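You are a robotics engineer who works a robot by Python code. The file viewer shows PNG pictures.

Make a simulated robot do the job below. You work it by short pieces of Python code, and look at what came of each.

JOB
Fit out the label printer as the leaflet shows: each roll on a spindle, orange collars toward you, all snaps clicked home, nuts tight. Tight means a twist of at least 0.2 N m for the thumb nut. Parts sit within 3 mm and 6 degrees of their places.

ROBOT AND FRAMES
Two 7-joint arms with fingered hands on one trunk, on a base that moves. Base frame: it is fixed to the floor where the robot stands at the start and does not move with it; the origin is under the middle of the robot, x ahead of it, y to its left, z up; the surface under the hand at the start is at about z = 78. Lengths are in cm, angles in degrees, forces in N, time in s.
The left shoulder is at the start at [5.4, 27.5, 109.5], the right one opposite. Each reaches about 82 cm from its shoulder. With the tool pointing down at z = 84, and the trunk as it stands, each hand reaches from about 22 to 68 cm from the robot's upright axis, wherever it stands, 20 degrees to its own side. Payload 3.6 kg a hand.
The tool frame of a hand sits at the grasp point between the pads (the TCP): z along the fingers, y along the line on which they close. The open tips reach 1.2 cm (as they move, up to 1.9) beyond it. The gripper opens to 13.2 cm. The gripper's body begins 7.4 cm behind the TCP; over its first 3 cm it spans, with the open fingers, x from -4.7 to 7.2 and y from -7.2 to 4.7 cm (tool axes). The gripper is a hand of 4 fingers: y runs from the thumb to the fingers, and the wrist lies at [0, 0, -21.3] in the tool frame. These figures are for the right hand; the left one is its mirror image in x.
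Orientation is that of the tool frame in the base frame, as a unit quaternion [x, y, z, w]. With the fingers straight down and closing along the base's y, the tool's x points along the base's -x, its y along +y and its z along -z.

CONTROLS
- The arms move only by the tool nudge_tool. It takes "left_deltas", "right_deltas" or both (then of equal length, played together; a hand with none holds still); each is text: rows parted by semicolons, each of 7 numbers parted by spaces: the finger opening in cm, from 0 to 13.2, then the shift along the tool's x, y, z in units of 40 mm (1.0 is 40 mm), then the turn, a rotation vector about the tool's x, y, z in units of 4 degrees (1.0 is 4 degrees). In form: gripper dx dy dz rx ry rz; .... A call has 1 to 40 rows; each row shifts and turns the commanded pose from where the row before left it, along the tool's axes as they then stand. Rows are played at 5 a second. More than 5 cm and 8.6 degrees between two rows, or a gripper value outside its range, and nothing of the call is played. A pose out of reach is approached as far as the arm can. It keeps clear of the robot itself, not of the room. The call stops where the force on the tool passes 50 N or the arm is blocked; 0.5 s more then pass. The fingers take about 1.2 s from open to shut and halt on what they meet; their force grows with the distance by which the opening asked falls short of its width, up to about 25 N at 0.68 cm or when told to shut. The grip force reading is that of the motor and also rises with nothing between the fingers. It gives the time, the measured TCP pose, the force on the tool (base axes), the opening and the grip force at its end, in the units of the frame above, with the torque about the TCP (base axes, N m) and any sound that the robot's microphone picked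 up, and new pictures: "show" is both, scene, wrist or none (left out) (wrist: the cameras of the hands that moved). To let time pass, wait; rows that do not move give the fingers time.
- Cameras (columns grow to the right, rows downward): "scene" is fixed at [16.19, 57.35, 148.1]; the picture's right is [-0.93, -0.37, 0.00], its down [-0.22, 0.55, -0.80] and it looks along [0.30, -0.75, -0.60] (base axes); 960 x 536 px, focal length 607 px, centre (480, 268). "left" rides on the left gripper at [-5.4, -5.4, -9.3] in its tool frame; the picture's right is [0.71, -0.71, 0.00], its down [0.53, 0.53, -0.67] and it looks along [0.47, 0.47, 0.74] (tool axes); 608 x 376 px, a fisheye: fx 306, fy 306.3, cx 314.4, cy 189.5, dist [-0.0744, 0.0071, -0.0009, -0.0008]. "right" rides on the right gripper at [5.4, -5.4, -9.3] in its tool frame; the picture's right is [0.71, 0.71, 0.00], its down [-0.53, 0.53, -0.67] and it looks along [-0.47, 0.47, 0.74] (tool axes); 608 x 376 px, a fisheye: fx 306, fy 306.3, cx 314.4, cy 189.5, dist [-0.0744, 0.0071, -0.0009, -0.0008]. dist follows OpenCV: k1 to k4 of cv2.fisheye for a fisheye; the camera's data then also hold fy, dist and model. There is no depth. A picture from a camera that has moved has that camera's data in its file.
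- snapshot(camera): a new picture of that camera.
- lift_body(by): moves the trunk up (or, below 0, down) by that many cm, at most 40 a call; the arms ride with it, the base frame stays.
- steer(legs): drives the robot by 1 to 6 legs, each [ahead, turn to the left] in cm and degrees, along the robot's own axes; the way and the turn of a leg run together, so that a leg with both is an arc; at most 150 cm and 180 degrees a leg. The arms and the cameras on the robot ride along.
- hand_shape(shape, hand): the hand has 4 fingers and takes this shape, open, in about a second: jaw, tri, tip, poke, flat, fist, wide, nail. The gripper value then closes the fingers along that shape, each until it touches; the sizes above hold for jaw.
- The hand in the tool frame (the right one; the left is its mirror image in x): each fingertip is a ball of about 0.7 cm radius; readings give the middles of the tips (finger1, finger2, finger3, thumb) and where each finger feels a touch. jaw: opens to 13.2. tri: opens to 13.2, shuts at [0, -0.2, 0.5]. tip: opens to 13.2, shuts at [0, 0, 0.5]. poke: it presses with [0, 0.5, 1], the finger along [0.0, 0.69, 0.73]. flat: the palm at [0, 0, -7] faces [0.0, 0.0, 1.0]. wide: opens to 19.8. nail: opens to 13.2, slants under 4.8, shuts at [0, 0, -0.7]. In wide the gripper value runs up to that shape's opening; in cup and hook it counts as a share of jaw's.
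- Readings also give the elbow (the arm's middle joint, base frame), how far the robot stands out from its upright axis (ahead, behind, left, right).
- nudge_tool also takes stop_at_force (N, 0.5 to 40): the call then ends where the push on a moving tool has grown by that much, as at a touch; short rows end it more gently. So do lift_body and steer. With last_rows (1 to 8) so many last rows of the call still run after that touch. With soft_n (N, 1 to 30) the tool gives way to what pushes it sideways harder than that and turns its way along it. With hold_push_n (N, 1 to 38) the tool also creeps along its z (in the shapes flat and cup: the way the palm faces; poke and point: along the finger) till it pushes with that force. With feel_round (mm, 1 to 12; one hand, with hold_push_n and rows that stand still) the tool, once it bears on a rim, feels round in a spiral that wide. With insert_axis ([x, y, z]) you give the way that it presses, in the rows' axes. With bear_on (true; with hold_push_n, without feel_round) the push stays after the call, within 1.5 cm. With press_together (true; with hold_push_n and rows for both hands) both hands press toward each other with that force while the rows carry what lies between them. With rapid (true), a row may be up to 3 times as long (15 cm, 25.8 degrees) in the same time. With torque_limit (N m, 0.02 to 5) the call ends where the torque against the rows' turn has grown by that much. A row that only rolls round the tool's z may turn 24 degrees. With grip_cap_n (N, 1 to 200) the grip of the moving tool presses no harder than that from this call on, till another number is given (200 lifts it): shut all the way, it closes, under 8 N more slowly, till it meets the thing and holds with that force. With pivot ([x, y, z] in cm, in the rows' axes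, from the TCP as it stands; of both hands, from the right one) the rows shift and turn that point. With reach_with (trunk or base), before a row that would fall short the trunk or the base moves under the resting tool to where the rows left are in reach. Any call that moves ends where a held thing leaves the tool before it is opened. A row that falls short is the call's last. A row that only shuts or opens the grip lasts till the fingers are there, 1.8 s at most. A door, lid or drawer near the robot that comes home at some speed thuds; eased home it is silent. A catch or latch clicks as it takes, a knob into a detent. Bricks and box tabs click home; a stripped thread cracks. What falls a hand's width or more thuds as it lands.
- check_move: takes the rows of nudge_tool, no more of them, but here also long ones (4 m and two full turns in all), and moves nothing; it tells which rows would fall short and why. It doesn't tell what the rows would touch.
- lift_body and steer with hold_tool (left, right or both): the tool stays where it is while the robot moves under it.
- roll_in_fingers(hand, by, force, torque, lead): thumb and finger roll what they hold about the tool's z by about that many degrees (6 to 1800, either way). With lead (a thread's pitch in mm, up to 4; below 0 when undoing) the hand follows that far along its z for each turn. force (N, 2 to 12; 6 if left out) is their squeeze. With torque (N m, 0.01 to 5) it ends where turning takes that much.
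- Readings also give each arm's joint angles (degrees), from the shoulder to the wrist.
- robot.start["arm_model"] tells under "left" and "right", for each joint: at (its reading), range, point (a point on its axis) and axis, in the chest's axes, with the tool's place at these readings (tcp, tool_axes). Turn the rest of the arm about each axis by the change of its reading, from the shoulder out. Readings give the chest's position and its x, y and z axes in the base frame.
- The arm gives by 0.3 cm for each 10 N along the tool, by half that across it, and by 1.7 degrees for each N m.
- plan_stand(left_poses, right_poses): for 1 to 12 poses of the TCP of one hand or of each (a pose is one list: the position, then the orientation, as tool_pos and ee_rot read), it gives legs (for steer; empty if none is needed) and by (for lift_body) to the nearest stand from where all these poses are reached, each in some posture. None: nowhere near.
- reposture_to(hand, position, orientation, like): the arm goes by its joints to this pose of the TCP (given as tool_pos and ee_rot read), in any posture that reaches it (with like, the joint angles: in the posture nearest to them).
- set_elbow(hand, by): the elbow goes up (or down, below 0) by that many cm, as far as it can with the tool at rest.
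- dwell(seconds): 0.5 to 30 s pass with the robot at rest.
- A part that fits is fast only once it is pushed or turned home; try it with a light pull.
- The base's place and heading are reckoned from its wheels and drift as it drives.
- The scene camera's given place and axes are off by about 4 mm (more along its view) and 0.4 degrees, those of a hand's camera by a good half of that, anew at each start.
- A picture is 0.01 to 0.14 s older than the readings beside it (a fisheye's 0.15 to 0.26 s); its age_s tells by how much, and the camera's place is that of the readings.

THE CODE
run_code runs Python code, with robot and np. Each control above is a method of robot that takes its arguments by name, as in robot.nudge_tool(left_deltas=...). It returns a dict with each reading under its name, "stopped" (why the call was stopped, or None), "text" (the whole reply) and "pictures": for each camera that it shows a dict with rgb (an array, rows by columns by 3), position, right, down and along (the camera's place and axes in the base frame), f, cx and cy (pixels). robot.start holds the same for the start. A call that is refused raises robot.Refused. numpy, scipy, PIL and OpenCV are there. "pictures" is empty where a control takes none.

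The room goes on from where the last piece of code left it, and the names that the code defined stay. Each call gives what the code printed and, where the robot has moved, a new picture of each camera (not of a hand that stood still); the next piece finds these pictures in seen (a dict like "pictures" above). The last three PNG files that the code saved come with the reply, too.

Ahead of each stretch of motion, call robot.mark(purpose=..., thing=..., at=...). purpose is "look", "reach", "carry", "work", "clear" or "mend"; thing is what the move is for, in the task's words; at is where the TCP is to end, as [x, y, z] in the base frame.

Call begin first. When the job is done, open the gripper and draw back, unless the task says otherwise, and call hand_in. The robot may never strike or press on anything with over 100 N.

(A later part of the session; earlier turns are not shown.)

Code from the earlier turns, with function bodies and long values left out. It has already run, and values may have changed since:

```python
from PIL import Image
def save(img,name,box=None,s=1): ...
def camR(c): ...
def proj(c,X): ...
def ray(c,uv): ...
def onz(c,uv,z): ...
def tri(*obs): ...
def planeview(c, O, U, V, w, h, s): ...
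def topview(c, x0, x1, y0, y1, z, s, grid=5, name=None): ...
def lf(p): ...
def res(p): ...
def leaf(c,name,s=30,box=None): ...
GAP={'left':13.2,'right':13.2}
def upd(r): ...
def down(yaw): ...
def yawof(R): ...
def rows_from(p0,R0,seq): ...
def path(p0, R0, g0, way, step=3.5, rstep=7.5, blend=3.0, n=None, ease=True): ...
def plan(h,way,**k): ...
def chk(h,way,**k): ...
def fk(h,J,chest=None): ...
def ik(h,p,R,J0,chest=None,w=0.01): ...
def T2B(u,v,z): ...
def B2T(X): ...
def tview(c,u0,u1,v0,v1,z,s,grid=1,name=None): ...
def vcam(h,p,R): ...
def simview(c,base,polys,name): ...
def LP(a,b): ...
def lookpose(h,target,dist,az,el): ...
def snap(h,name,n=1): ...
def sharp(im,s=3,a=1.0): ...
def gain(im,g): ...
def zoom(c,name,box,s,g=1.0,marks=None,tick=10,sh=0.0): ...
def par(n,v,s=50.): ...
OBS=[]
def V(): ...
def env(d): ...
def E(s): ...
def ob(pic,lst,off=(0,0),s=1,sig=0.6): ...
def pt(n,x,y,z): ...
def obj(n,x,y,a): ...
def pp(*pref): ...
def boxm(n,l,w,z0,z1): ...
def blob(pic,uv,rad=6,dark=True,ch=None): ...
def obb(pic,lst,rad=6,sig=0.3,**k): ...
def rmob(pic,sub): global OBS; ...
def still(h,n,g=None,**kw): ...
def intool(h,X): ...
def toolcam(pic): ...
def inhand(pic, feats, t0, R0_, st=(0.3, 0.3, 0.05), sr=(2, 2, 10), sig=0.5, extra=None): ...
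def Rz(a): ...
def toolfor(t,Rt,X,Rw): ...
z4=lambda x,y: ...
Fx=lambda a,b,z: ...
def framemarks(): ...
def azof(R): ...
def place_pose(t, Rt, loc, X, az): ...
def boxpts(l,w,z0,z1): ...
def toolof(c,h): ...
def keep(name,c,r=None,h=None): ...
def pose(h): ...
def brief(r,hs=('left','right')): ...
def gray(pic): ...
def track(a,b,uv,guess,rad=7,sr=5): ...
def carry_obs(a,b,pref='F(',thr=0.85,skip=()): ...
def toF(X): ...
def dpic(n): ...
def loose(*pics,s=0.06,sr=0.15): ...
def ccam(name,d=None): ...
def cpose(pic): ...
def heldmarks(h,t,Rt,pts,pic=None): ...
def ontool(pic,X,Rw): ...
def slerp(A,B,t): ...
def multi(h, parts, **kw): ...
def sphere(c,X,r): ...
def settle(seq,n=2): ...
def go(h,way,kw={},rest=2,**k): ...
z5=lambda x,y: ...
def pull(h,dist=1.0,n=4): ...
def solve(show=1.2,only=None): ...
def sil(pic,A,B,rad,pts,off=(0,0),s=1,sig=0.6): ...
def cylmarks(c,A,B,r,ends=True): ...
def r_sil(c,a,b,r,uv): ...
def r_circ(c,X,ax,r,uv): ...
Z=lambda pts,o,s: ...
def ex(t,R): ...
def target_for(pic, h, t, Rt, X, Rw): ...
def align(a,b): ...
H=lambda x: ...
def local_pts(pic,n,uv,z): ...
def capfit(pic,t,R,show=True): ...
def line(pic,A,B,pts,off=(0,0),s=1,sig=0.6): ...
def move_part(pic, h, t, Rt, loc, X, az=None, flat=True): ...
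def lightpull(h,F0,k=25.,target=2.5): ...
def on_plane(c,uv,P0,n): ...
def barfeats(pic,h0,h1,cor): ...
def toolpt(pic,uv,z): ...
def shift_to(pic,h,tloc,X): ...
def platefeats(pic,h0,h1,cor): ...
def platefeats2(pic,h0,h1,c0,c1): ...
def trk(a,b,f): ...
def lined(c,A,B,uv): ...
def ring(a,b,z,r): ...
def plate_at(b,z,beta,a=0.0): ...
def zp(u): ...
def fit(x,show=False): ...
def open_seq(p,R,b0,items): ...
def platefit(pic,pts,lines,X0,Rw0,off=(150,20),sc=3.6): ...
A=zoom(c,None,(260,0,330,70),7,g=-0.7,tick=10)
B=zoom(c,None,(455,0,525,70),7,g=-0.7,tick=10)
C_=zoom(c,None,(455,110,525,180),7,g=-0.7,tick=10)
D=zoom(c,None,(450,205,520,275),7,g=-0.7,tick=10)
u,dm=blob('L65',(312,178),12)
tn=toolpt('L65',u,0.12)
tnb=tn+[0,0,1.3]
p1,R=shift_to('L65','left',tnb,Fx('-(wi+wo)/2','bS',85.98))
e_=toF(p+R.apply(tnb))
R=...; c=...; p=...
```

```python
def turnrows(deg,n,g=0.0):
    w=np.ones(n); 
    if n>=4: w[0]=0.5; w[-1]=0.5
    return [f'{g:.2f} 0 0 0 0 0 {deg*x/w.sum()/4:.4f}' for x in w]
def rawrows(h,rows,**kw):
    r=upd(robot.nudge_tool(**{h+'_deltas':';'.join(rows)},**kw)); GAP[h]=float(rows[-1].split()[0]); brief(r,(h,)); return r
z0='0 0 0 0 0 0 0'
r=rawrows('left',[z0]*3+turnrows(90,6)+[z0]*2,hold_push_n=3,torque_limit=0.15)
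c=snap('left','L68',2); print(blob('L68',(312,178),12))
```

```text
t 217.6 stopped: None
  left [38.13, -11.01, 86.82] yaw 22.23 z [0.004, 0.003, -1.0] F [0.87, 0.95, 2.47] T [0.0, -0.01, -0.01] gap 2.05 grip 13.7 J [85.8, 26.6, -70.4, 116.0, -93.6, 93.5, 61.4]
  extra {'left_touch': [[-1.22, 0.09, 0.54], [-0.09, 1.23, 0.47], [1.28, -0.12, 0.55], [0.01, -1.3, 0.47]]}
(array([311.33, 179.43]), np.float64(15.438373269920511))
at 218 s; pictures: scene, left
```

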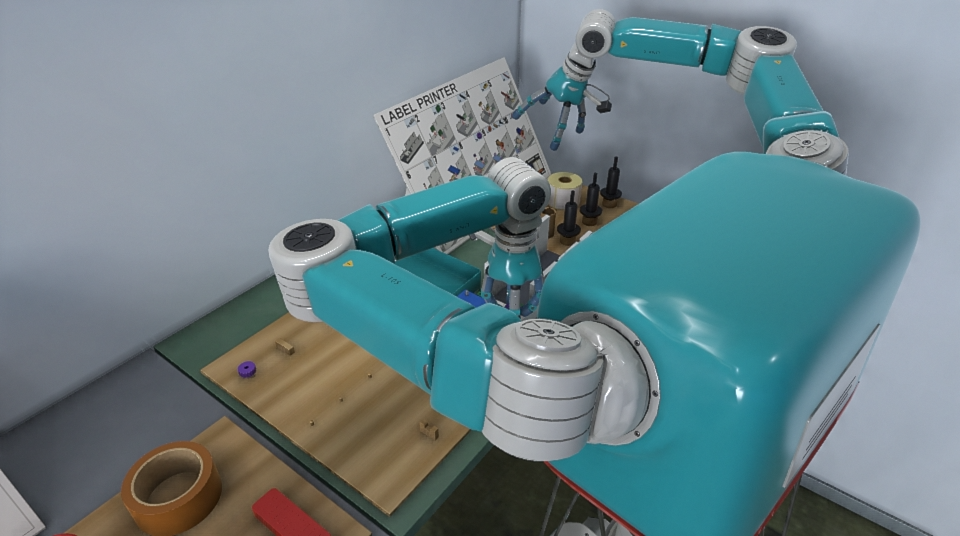

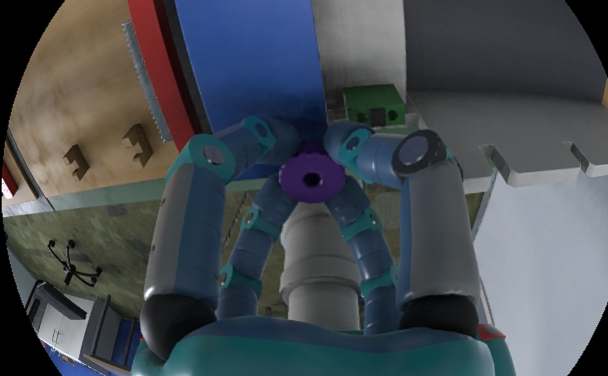

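```python
r=rawrows('left',turnrows(210,10)+[z0]*2,hold_push_n=3,torque_limit=0.15)
c=snap('left','L69',2); print(blob('L69',(312,178),12))
zoom(ccam('L69'),'a.png',(150,60,480,300),3.5,g=-0.7,tick=20)
F0=r['left_mean force'][2]
r=lightpull('left',F0,target=2.0)
```

```text
t 220.4 stopped: None
  left [38.06, -11.02, 86.75] yaw -187.79 z [0.001, -0.001, -1.0] F [-0.24, -1.17, 2.89] T [0.0, 0.01, 0.01] gap 2.06 grip 14.0 J [89.1, 27.7, -73.7, 116.2, -91.9, 89.3, -148.4]
  extra {'left_touch': [[-1.26, 0.06, 0.49], [-0.11, 1.22, 0.57], [1.34, -0.06, 0.54], [0.14, -1.33, 0.48]]}
(array([312.47, 180.01]), np.float64(15.845370449085365))
t 221.7 stopped: None
  left [37.91, -11.11, 86.82] yaw -187.65 z [0.003, 0.001, -1.0] F [-0.95, -2.06, 0.17] T [0.01, 0.01, -0.01] gap 2.06 grip 14.4 J [89.1, 27.7, -73.7, 116.3, -91.8, 89.3, -148.1]
  extra {'left_touch': [[-1.23, 0.08, 0.51], [-0.13, 1.18, 0.53], [1.3, -0.13, 0.51], [0.11, -1.28, 0.46]]}
t 222.6 stopped: None
  left [37.9, -11.11, 86.85] yaw -187.65 z [0.002, 0.002, -1.0] F [-1.22, -2.7, -2.55] T [0.0, -0.03, -0.01] gap 2.06 grip 13.8 J [89.1, 27.8, -73.6, 116.3, -91.8, 89.4, -148.1]
  extra {'left_touch': [[-1.17, 0.1, 0.54], [-0.02, 1.24, 0.5], [1.29, -0.08, 0.53], [0.16, -1.25, 0.51]]}
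at 223 s; pictures: scene, left, a.png
```

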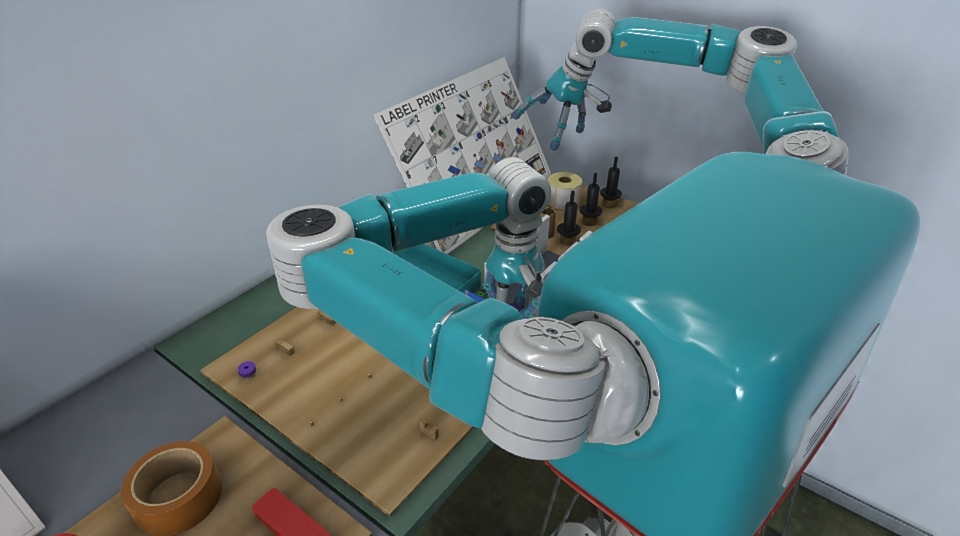

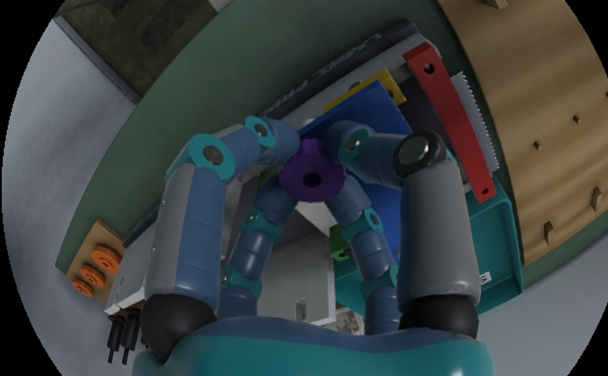

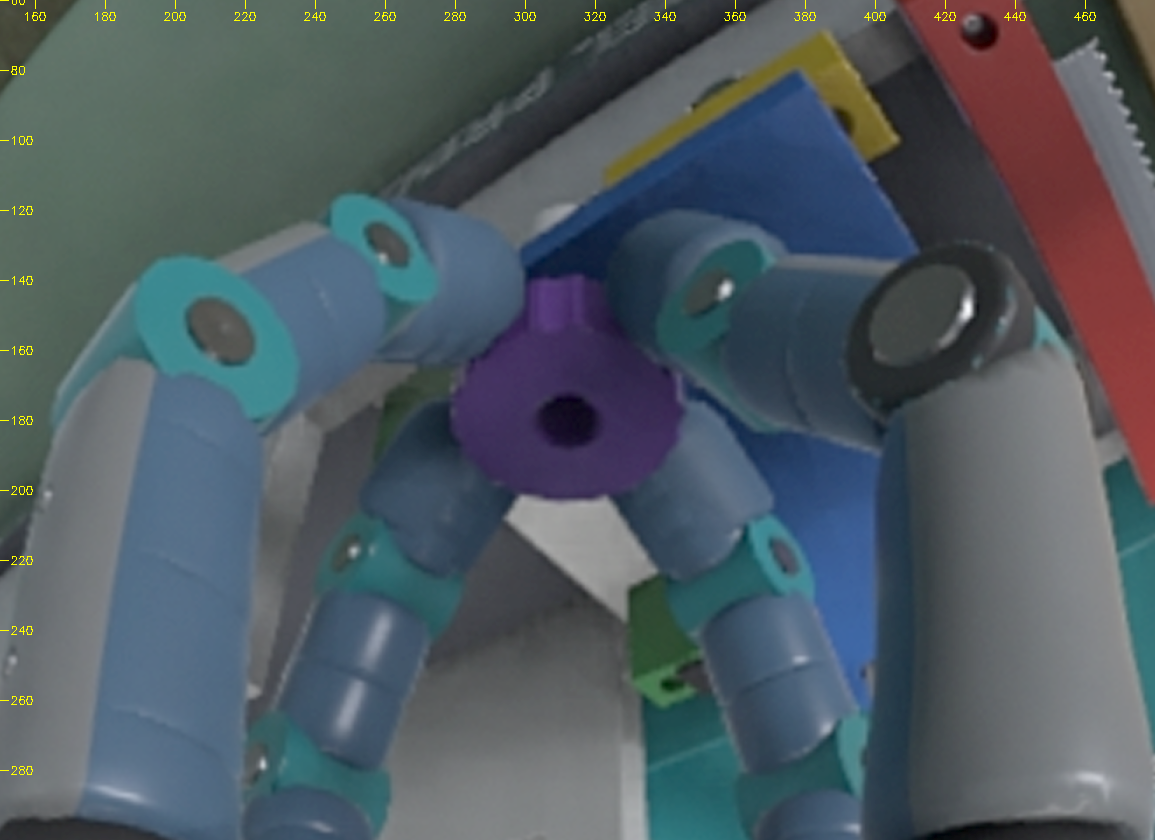

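```python
def srows(deg,n,g,dz=0.0,sh=None):
    w=np.ones(n); w[0]=0.55; w[-1]=0.55; w/=w.sum()
    return [f'{g:.2f} 0 0 {dz*x/4:.4f} 0 0 {deg*x/4:.4f}' for x in w]
def stroke(back=298,fwd=298,dzb=0.0,dzf=0.08,tl=0.15,cap=14,go_=3.3):
    r=rawrows('left',[f'{go_} 0 0 0 0 0 0']+srows(-back,14,go_,dzb))
    r=rawrows('left',[z0]+srows(fwd,14,0,dzf)+[z0],torque_limit=tl,grip_cap_n=cap)
    return r
r=stroke(dzb=0.15)
c=snap('left','L70',2); print(blob('L70',(312,178),12))
zoom(ccam('L70'),'a.png',(150,60,480,300),3.5,g=-0.7,tick=20)
```

```text
t 227.7 stopped: None
  left [37.89, -10.98, 86.7] yaw -249.41 z [-0.001, 0.003, -1.0] F [0.7, 1.1, 0.0] T [-0.01, -0.01, -0.01] gap 3.24 grip 0.1 J [84.4, 26.1, -69.3, 116.2, -94.4, 94.7, 149.8]
t 232.2 stopped: None
  left [38.09, -11.1, 86.51] yaw -187.73 z [0.004, -0.0, -1.0] F [-2.1, -2.2, -0.3] T [-0.01, 0.01, 0.02] gap 2.14 grip 14.0 J [89.3, 27.6, -74.2, 116.1, -92.0, 88.9, -148.2]
  extra {'left_touch': [[-1.34, -0.14, 0.51], [-0.01, 1.14, 0.51], [1.27, -0.1, 0.53], [0.0, -1.35, 0.47]]}
(array([313.01, 180.  ]), np.float64(16.40575181608453))
at 232 s; pictures: scene, a.png
```

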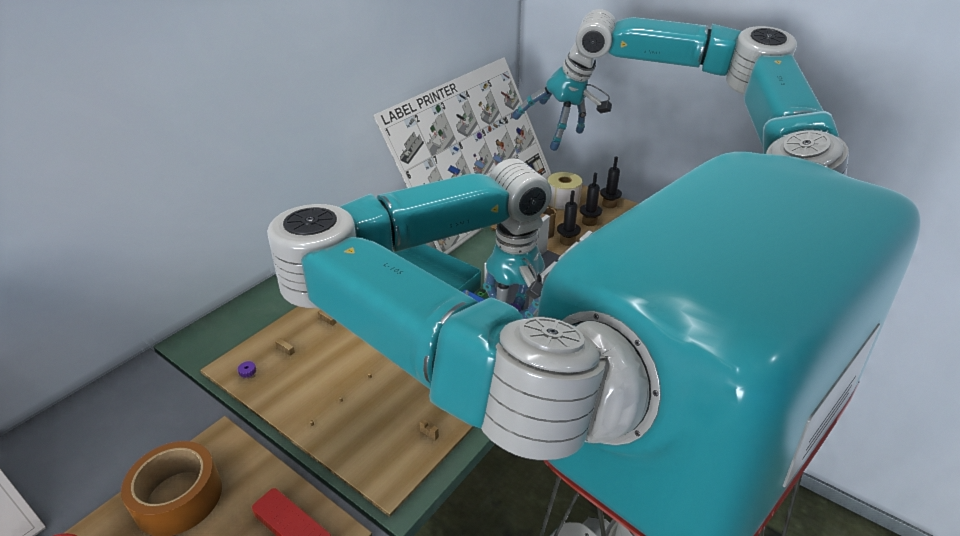

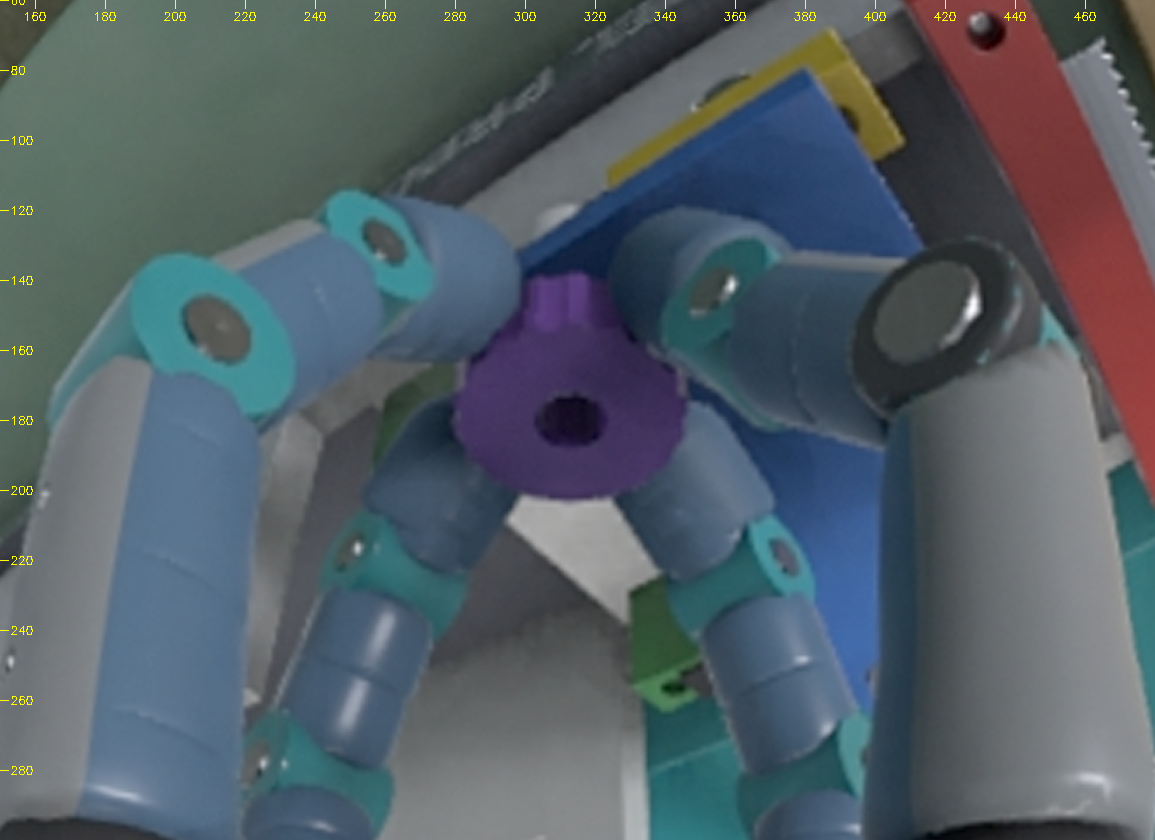

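```python
for i in range(3):
    r=stroke(dzf=0.09)
    c=snap('left',f'L71_{i}',1); print('nut px',blob(f'L71_{i}',(312,178),12))
    if r['stopped'] or 'heard' in r or abs(r['left_ft_torque'][2])>0.06: break
```

```text
t 236.5 stopped: None
  left [37.95, -10.92, 86.58] yaw -249.40 z [-0.003, -0.0, -1.0] F [0.6, -0.4, 0.5] T [-0.02, 0.0, -0.01] gap 3.37 grip 0.0 J [84.3, 26.2, -69.4, 116.0, -94.5, 94.5, 149.5]
t 240.3 stopped: None
  left [38.05, -11.0, 86.54] yaw -187.81 z [-0.002, 0.007, -1.0] F [2.2, 1.4, 1.3] T [0.06, 0.03, -0.01] gap 2.12 grip 13.7 J [89.3, 27.7, -74.4, 115.9, -91.6, 88.8, -148.5]
  extra {'left_touch': [[-1.15, -0.12, 0.44], [-0.04, 1.31, 0.42], [1.26, 0.04, 0.53], [-0.03, -1.27, 0.49]]}
nut px (array([311.43, 181.8 ]), np.float64(16.031766877385824))
t 244.6 stopped: None
  left [38.09, -11.01, 86.57] yaw -249.29 z [0.0, -0.0, -1.0] F [-0.4, -0.5, -1.0] T [0.03, -0.03, -0.01] gap 3.26 grip 0.1 J [84.0, 26.1, -69.3, 116.1, -95.0, 94.7, 149.6]
t 248.2 stopped: None
  left [37.99, -10.91, 86.33] yaw -187.58 z [-0.003, 0.004, -1.0] F [-2.0, 0.9, 3.9] T [0.08, -0.02, 0.09] gap 2.14 grip 14.0 J [89.3, 27.8, -74.6, 115.9, -91.7, 88.5, -148.4]
  extra {'left_touch': [[-1.15, -0.02, 0.43], [0.07, 1.3, 0.4], [1.33, 0.13, 0.6], [-0.12, -1.43, 0.66]]}
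nut px (array([311.28, 181.32]), np.float64(15.521765881367946))
at 248 s; pictures: scene
```

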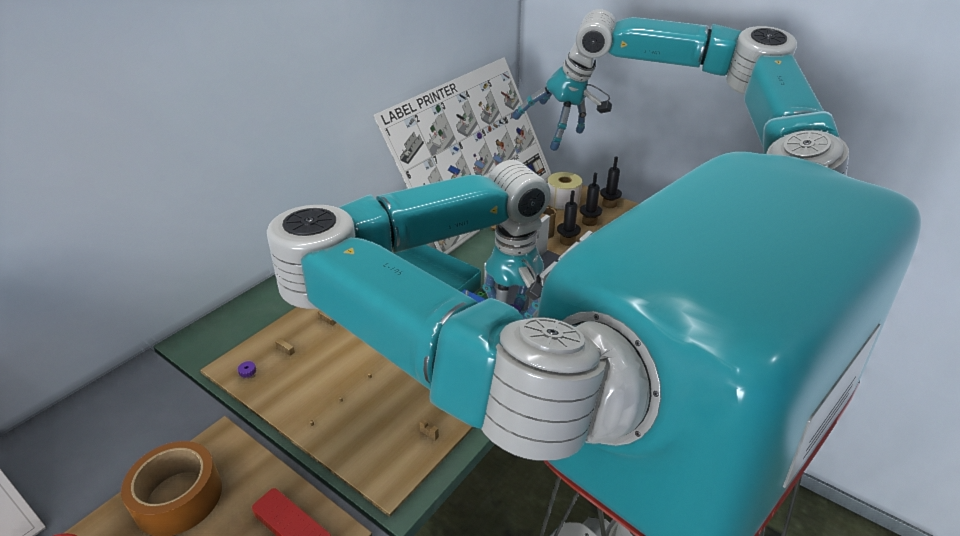

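```python
zoom(ccam('L71_1'),'a.png',(150,60,480,300),3.5,g=-0.7,tick=20)
r=rawrows('left',['3.3 0 0 0 0 0 0']+srows(-130,7,3.3,-0.15))
r=rawrows('left',[z0,z0],grip_cap_n=200); print(r['left_fingertips'])
r=rawrows('left',srows(30,7,0)+[z0]*2,torque_limit=0.28); print(r['left_fingertips'])
c=snap('left','L72',2)
zoom(ccam('L72'),'b.png',(150,60,480,300),3.5,g=-0.7,tick=20)
```

```text
t 251.2 stopped: None
  left [37.91, -10.91, 86.51] yaw -57.40 z [0.001, 0.004, -1.0] F [-0.1, 0.1, 1.5] T [0.0, -0.05, -0.01] gap 3.2 grip 0.0 J [87.8, 27.2, -72.9, 115.8, -92.6, 90.6, -18.2]
  extra {'left_touch': [None, [-0.44, 2.36, 1.32], None, None]}
t 252.4 stopped: None
  left [38.06, -11.06, 86.28] yaw -57.64 z [-0.001, 0.002, -1.0] F [0.39, 0.22, 1.78] T [-0.04, -0.02, -0.03] gap 1.96 grip 24.8 J [87.7, 27.1, -73.0, 115.9, -92.6, 90.5, -18.4]
  extra {'left_touch': [[-1.27, 0.02, 0.54], [0.14, 1.4, 0.52], [1.19, -0.03, 0.47], [-0.06, -1.19, 0.54]]}
[[-1.65, -0.05, 0.53], [0.0, 1.71, 0.45], [1.5, 0.02, 0.47], [0.0, -1.5, 0.51]]
t 254.6 stopped: None
  left [37.97, -10.92, 86.47] yaw -87.53 z [-0.002, -0.002, -1.0] F [-1.44, -1.06, 0.13] T [-0.01, -0.02, 0.0] gap 1.94 grip 24.6 J [88.0, 27.5, -73.4, 116.2, -92.6, 89.8, -48.2]
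  extra {'left_touch': [[-1.25, -0.04, 0.46], [-0.01, 1.4, 0.52], [1.23, -0.05, 0.58], [-0.03, -1.23, 0.48]]}
[[-1.65, -0.05, 0.53], [0.0, 1.71, 0.45], [1.5, 0.02, 0.47], [0.0, -1.5, 0.51]]
at 255 s; pictures: scene, left, a.png, b.png
```

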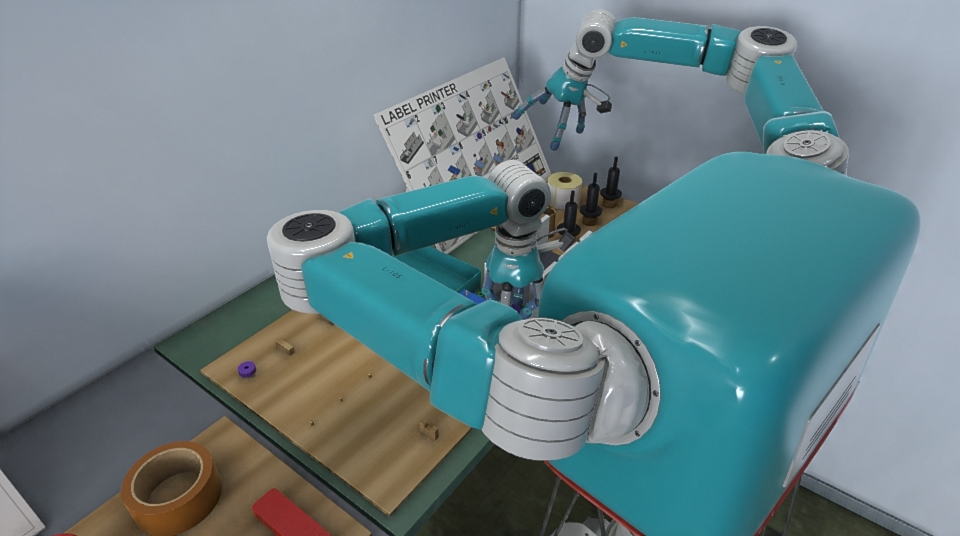

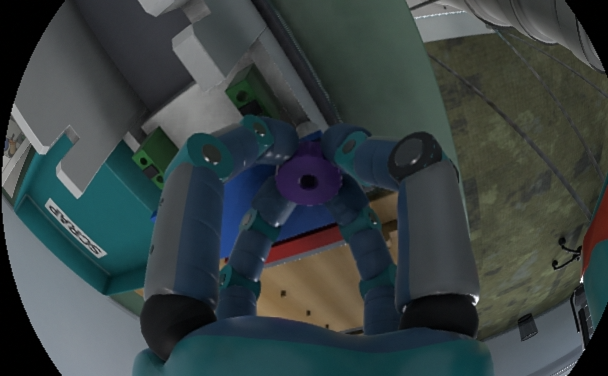

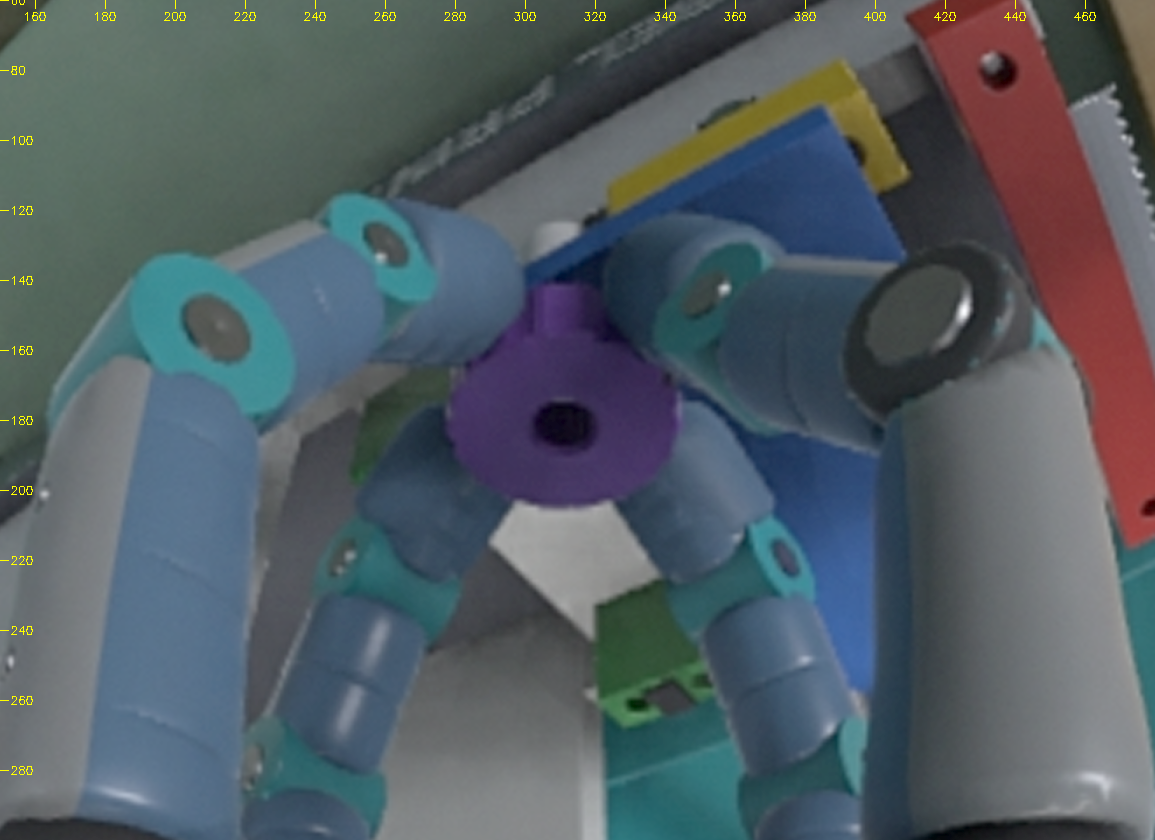

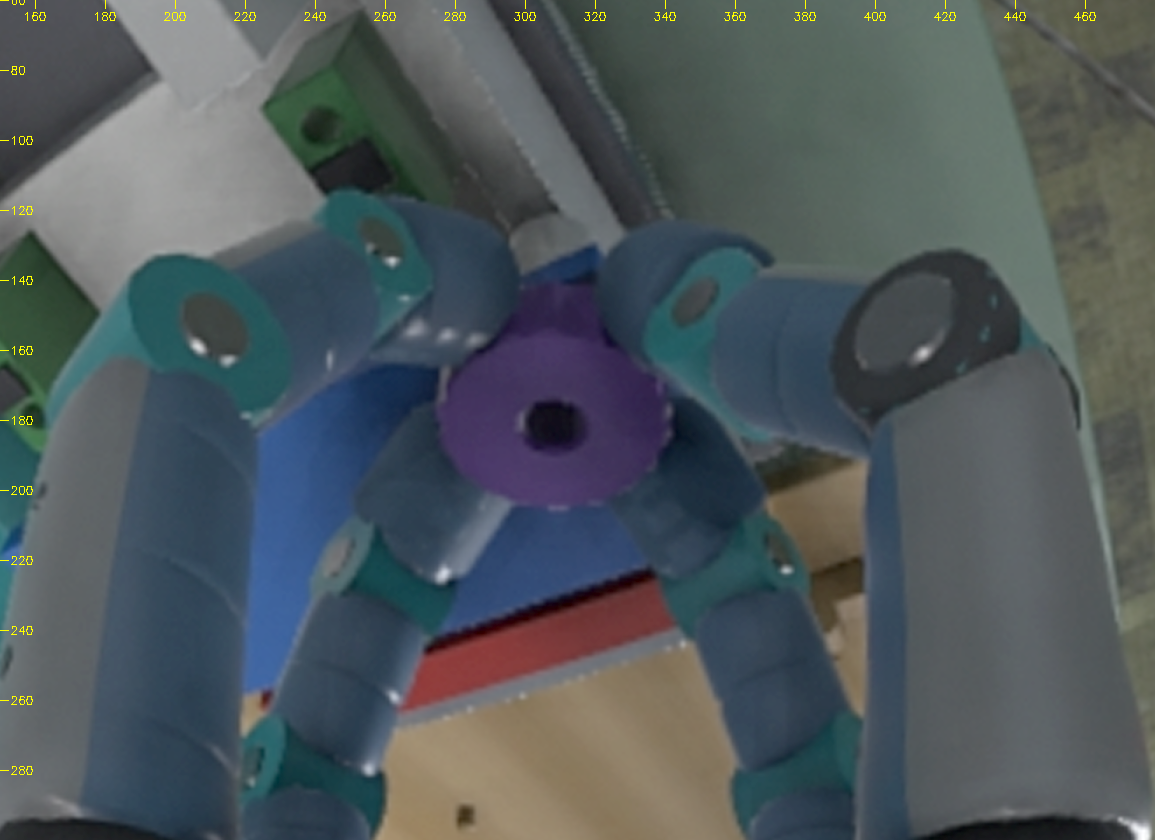

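```python
r=rawrows('left',srows(100,8,0,-0.05)+[z0]*2,torque_limit=0.15,grip_cap_n=18)
if not r['stopped'] and abs(r['left_ft_torque'][2])<0.06:
    r=stroke(dzb=-0.1,dzf=0.05,cap=18)
c=snap('left','L73',2); print('nut px',blob('L73',(310,180),12))
zoom(ccam('L73'),'a.png',(150,60,480,300),3.5,g=-0.7,tick=20)
```

```text
t 257.0 stopped: None
  left [38.14, -11.04, 86.46] yaw -187.54 z [0.001, 0.006, -1.0] F [-0.01, 2.46, -0.31] T [0.06, 0.0, -0.01] gap 1.92 grip 18.0 J [89.4, 27.7, -74.5, 116.0, -91.7, 88.8, -148.3]
  extra {'left_touch': [[-1.27, -0.05, 0.51], [0.11, 1.41, 0.48], [1.2, 0.04, 0.43], [-0.15, -1.27, 0.6]]}
t 261.2 stopped: None
  left [38.01, -11.05, 86.81] yaw -249.61 z [0.0, 0.001, -1.0] F [0.1, 0.0, 1.6] T [-0.01, -0.04, -0.01] gap 3.46 grip 0.0 J [84.7, 26.4, -69.6, 116.1, -94.3, 94.2, 149.3]
t 264.8 stopped: stopped in row 13 (left hand): the torque grew by the amount asked; the commanded pose is now the measured one
  left [38.02, -11.01, 86.62] yaw -123.50 z [-0.002, -0.0, -1.0] F [0.8, -1.4, -1.2] T [0.0, 0.01, -0.06] gap 2.27 grip 17.9 J [88.6, 27.6, -73.5, 116.2, -92.1, 89.5, -84.2]
  extra {'left_touch': [[-1.21, 0.02, 0.45], [0.12, 1.46, 0.44], [1.33, 0.0, 0.41], [0.03, -1.22, 0.33]], 'stopped in row 13 (left hand)': 'the torque grew by the amount asked; the commanded pose is now the measured one'}
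nut px (array([310.65, 177.88]), np.float64(15.576356082290607))
at 265 s; pictures: scene, left, a.png
```

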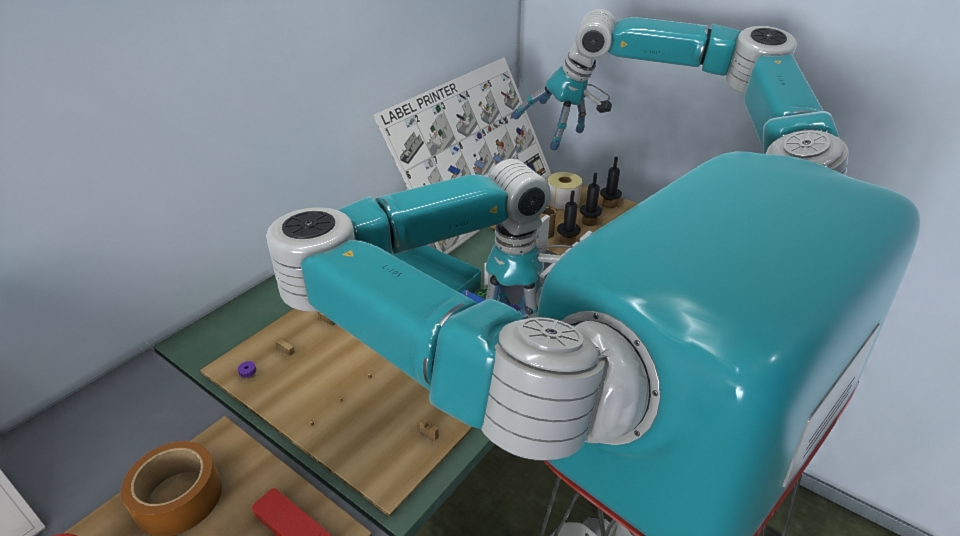

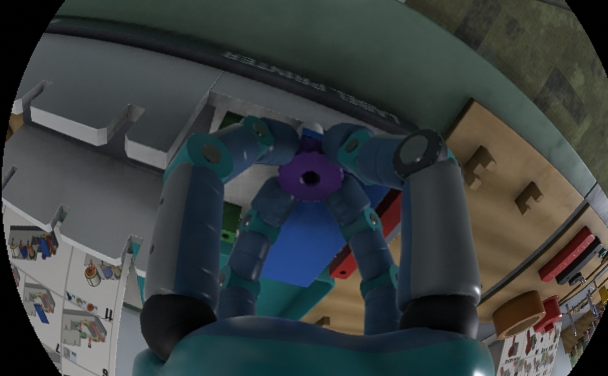

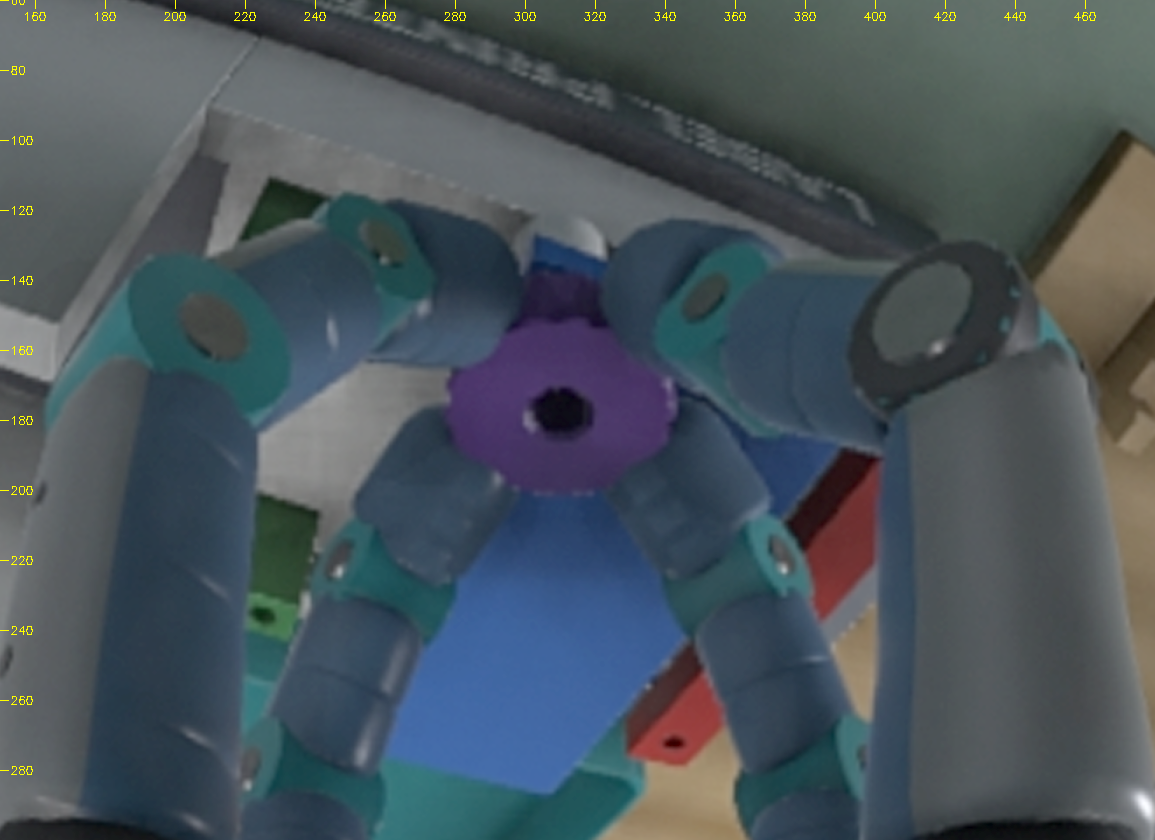

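```python
for i in range(4):
    r=rawrows('left',srows(10,3,0)+[z0]*3,grip_cap_n=200,torque_limit=0.4)
    if r['stopped'] or 'heard' in r or r['left_ft_torque'][2]>0.27: break
c=snap('left','L74',2)
zoom(ccam('L74'),'a.png',(150,60,480,300),3.5,g=-0.7,tick=20)
```

```text
t 266.8 stopped: None
  left [37.99, -10.93, 86.53] yaw -133.05 z [-0.007, 0.0, -1.0] F [1.17, -0.76, -0.13] T [0.0, -0.03, 0.27] gap 2.31 grip 25.3 J [88.6, 27.7, -73.6, 116.2, -92.0, 89.4, -93.8]
  extra {'left_touch': [[-1.28, -0.11, 0.39], [0.06, 1.33, 0.37], [1.23, 0.09, 0.43], [-0.08, -1.26, 0.36]]}
t 268.1 stopped: None
  left [38.03, -10.91, 86.49] yaw -143.13 z [-0.005, 0.0, -1.0] F [1.8, -0.12, 0.88] T [0.0, -0.04, 0.38] gap 2.31 grip 25.0 J [88.7, 27.7, -73.8, 116.1, -91.9, 89.3, -103.8]
  extra {'left_touch': [[-1.34, -0.08, 0.44], [-0.07, 1.26, 0.37], [1.26, 0.08, 0.42], [-0.08, -1.25, 0.35]]}
at 268 s; pictures: scene, left, a.png
```

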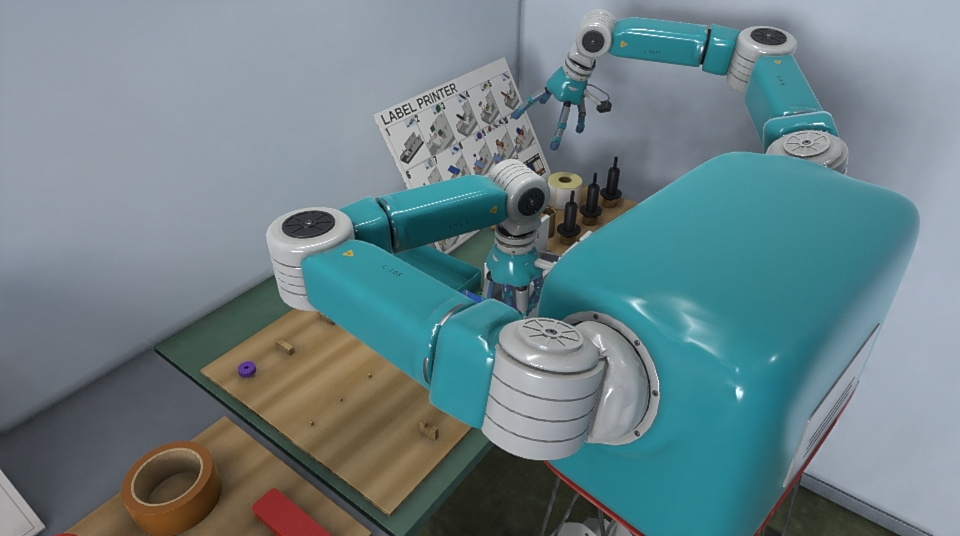

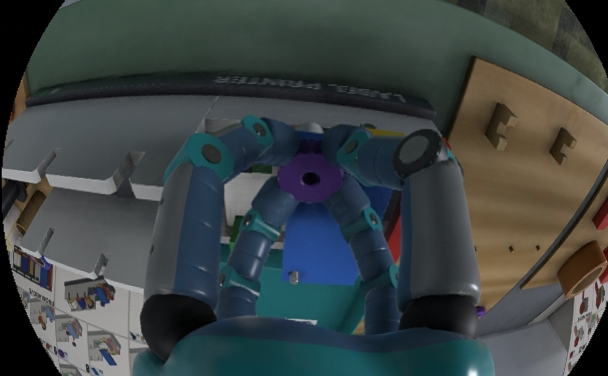

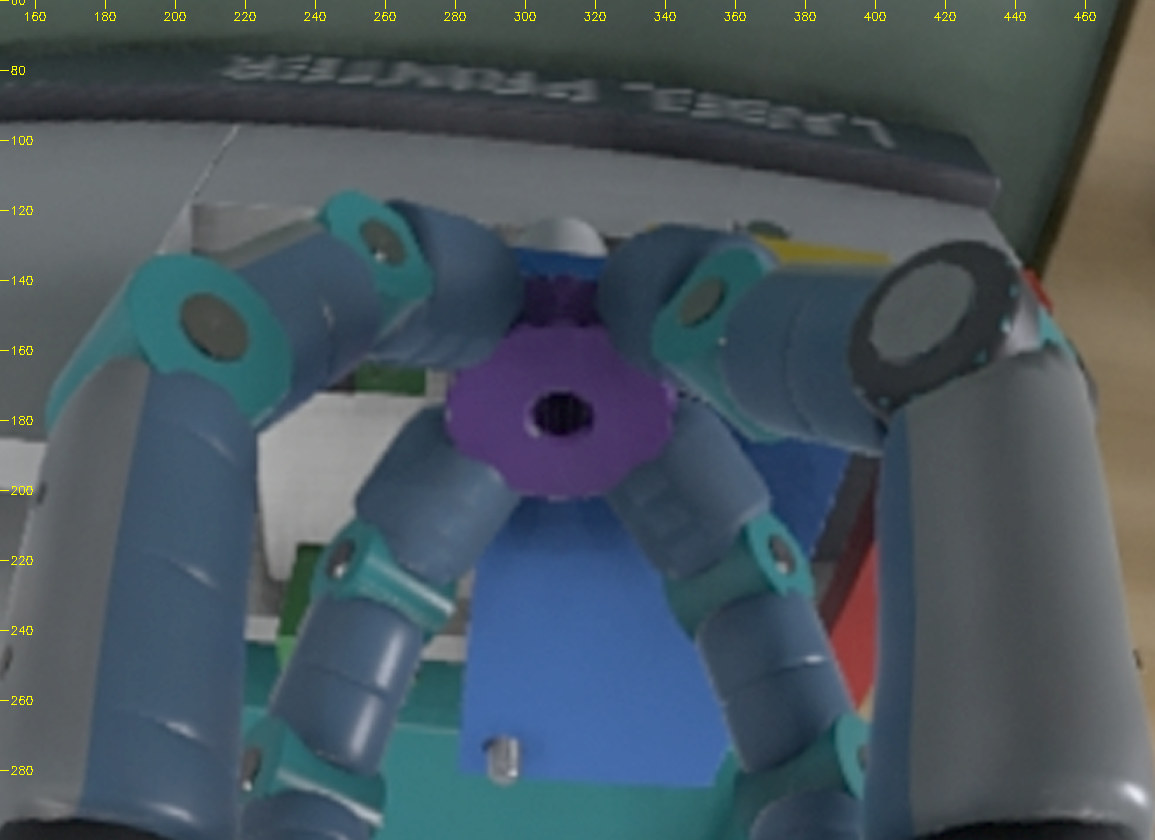

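```python
robot.mark(purpose='clear',thing='purple thumb nut',at=[38.0,-10.9,89.5])
r=rawrows('left',['3.4 0 0 0 0 0 0'],grip_cap_n=14)
p,R=pose('left'); N=E('Q("nB")'); hov=np.array([N[0],N[1],82.6])
robot.mark(purpose='reach',thing='second purple thumb nut',at=[round(N[0],1),round(N[1],1),80.3])
r=go('left',[(p+[0,0,3.2],down(-138),3.6),((54,0.5,89),down(-75),4.2),(hov+[0,0,2],down(-14),4.4),(hov,down(-8),4.4)],rest=3,step=3.0,rstep=8.2,blend=1.6)
c=snap('left','L75',3)
zoom(ccam('L75'),'a.png',(220,60,400,230),5,g=-0.7,tick=10,marks=[N])
```

```text
t 269.4 stopped: None
  left [37.96, -10.95, 86.5] yaw -143.64 z [-0.008, 0.002, -1.0] F [0.93, -0.42, 0.58] T [0.03, 0.0, 0.04] gap 3.4 grip 0.1 J [88.7, 27.7, -73.8, 116.0, -91.9, 89.2, -104.6]
t 273.9 stopped: None
  left [74.1, 10.3, 82.94] yaw -8.28 z [0.005, -0.003, -1.0] F [0.07, -0.2, -0.23] T [0.0, 0.05, 0.0] gap 4.34 grip 0.0 J [74.2, 58.9, -69.9, 73.6, -90.8, 83.8, -45.0]
at 274 s; pictures: scene, left, a.png
```

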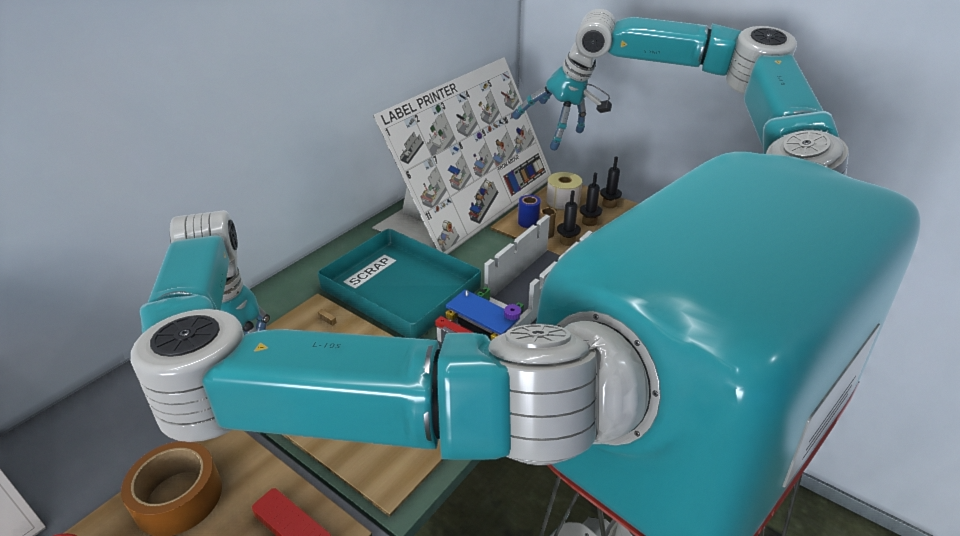

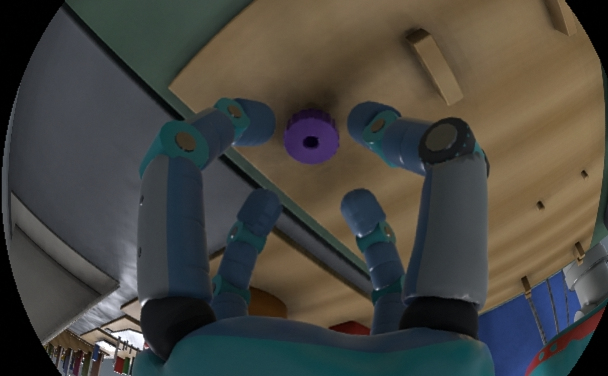

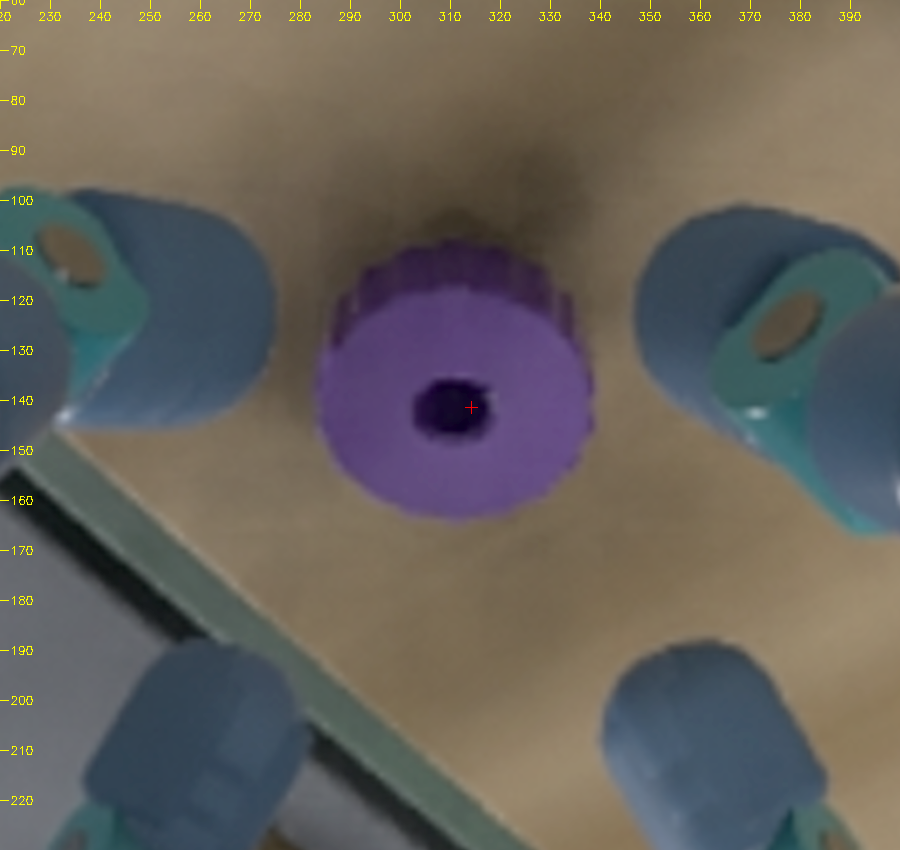

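```python
u,_=blob('L75',(310.5,141.5),11); Nn=onz(ccam('L75'),u,80.1); print(Nn)
p1,R=shift_to('L75','left',np.zeros(3),[Nn[0],Nn[1],80.22])
r=go('left',[(p1,R,3.9)],rest=1,step=0.9)
r=still('left',3,g=0,grip_cap_n=14); print(r['left_fingertips'])
c=snap('left','L76',2); u,dm=blob('L76',(312,179),12); print(u)
tn=toolpt('L76',u,0.12); tnb=tn+[0,0,1.3]; print(tn)
X=Fx('(wi+wo)/2','bS',86.15); Rt_=down(126); pt_=X-Rt_.apply(tnb); print(pt_)
robot.mark(purpose='carry',thing='second purple thumb nut',at=(pt_-[0,0,0.6]).round(1).tolist())
p,R=pose('left')
r=go('left',[(p+[0,0,3.2],down(-2)),((53,-5.5,89.2),down(110)),(pt_+[0,0,0.9],Rt_),(pt_,Rt_)],rest=4,step=3.0,rstep=8.2,blend=2.5)
c=snap('left','L77',3)
zoom(ccam('L77'),'a.png',(90,0,460,340),3.0,g=-0.7,marks=framemarks(),tick=20)
```

```text
[74.1  10.36 80.1 ]
t 275.4 stopped: None
  left [74.12, 10.33, 80.28] yaw -8.31 z [0.003, -0.003, -1.0] F [0.7, -0.5, 0.4] T [0.0, 0.0, 0.02] gap 3.85 grip 0.0 J [72.1, 57.5, -70.6, 72.2, -92.1, 81.2, -45.6]
t 276.9 stopped: None
  left [74.13, 10.33, 80.29] yaw -8.30 z [0.003, -0.003, -1.0] F [0.02, 0.06, 0.01] T [0.0, 0.0, 0.02] gap 2.22 grip 14.2 J [72.1, 57.5, -70.6, 72.2, -92.1, 81.2, -45.6]
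  extra {'left_touch': [[-1.26, -0.16, 0.51], [0.07, 1.43, 0.38], [1.16, 0.09, 0.5], [-0.11, -1.17, 0.3]]}
[[-1.74, 0.0, 0.54], [0.01, 1.7, 0.36], [1.57, -0.07, 0.53], [-0.01, -1.6, 0.37]]
[309.   178.44]
[-0.01  0.06  0.12]
[ 46.88 -13.28  87.57]
t 281.9 stopped: None
  left [46.83, -13.59, 87.39] yaw -233.81 z [0.006, 0.002, -1.0] F [-0.26, -0.32, -0.07] T [-0.02, 0.02, -0.04] gap 2.22 grip 13.5 J [89.1, 30.2, -73.0, 100.3, -90.8, 89.5, 147.3]
  extra {'left_touch': [[-1.29, -0.05, 0.54], [0.17, 1.39, 0.44], [1.1, 0.14, 0.51], [-0.09, -1.28, 0.4]]}
at 282 s; pictures: scene, left, a.png
```

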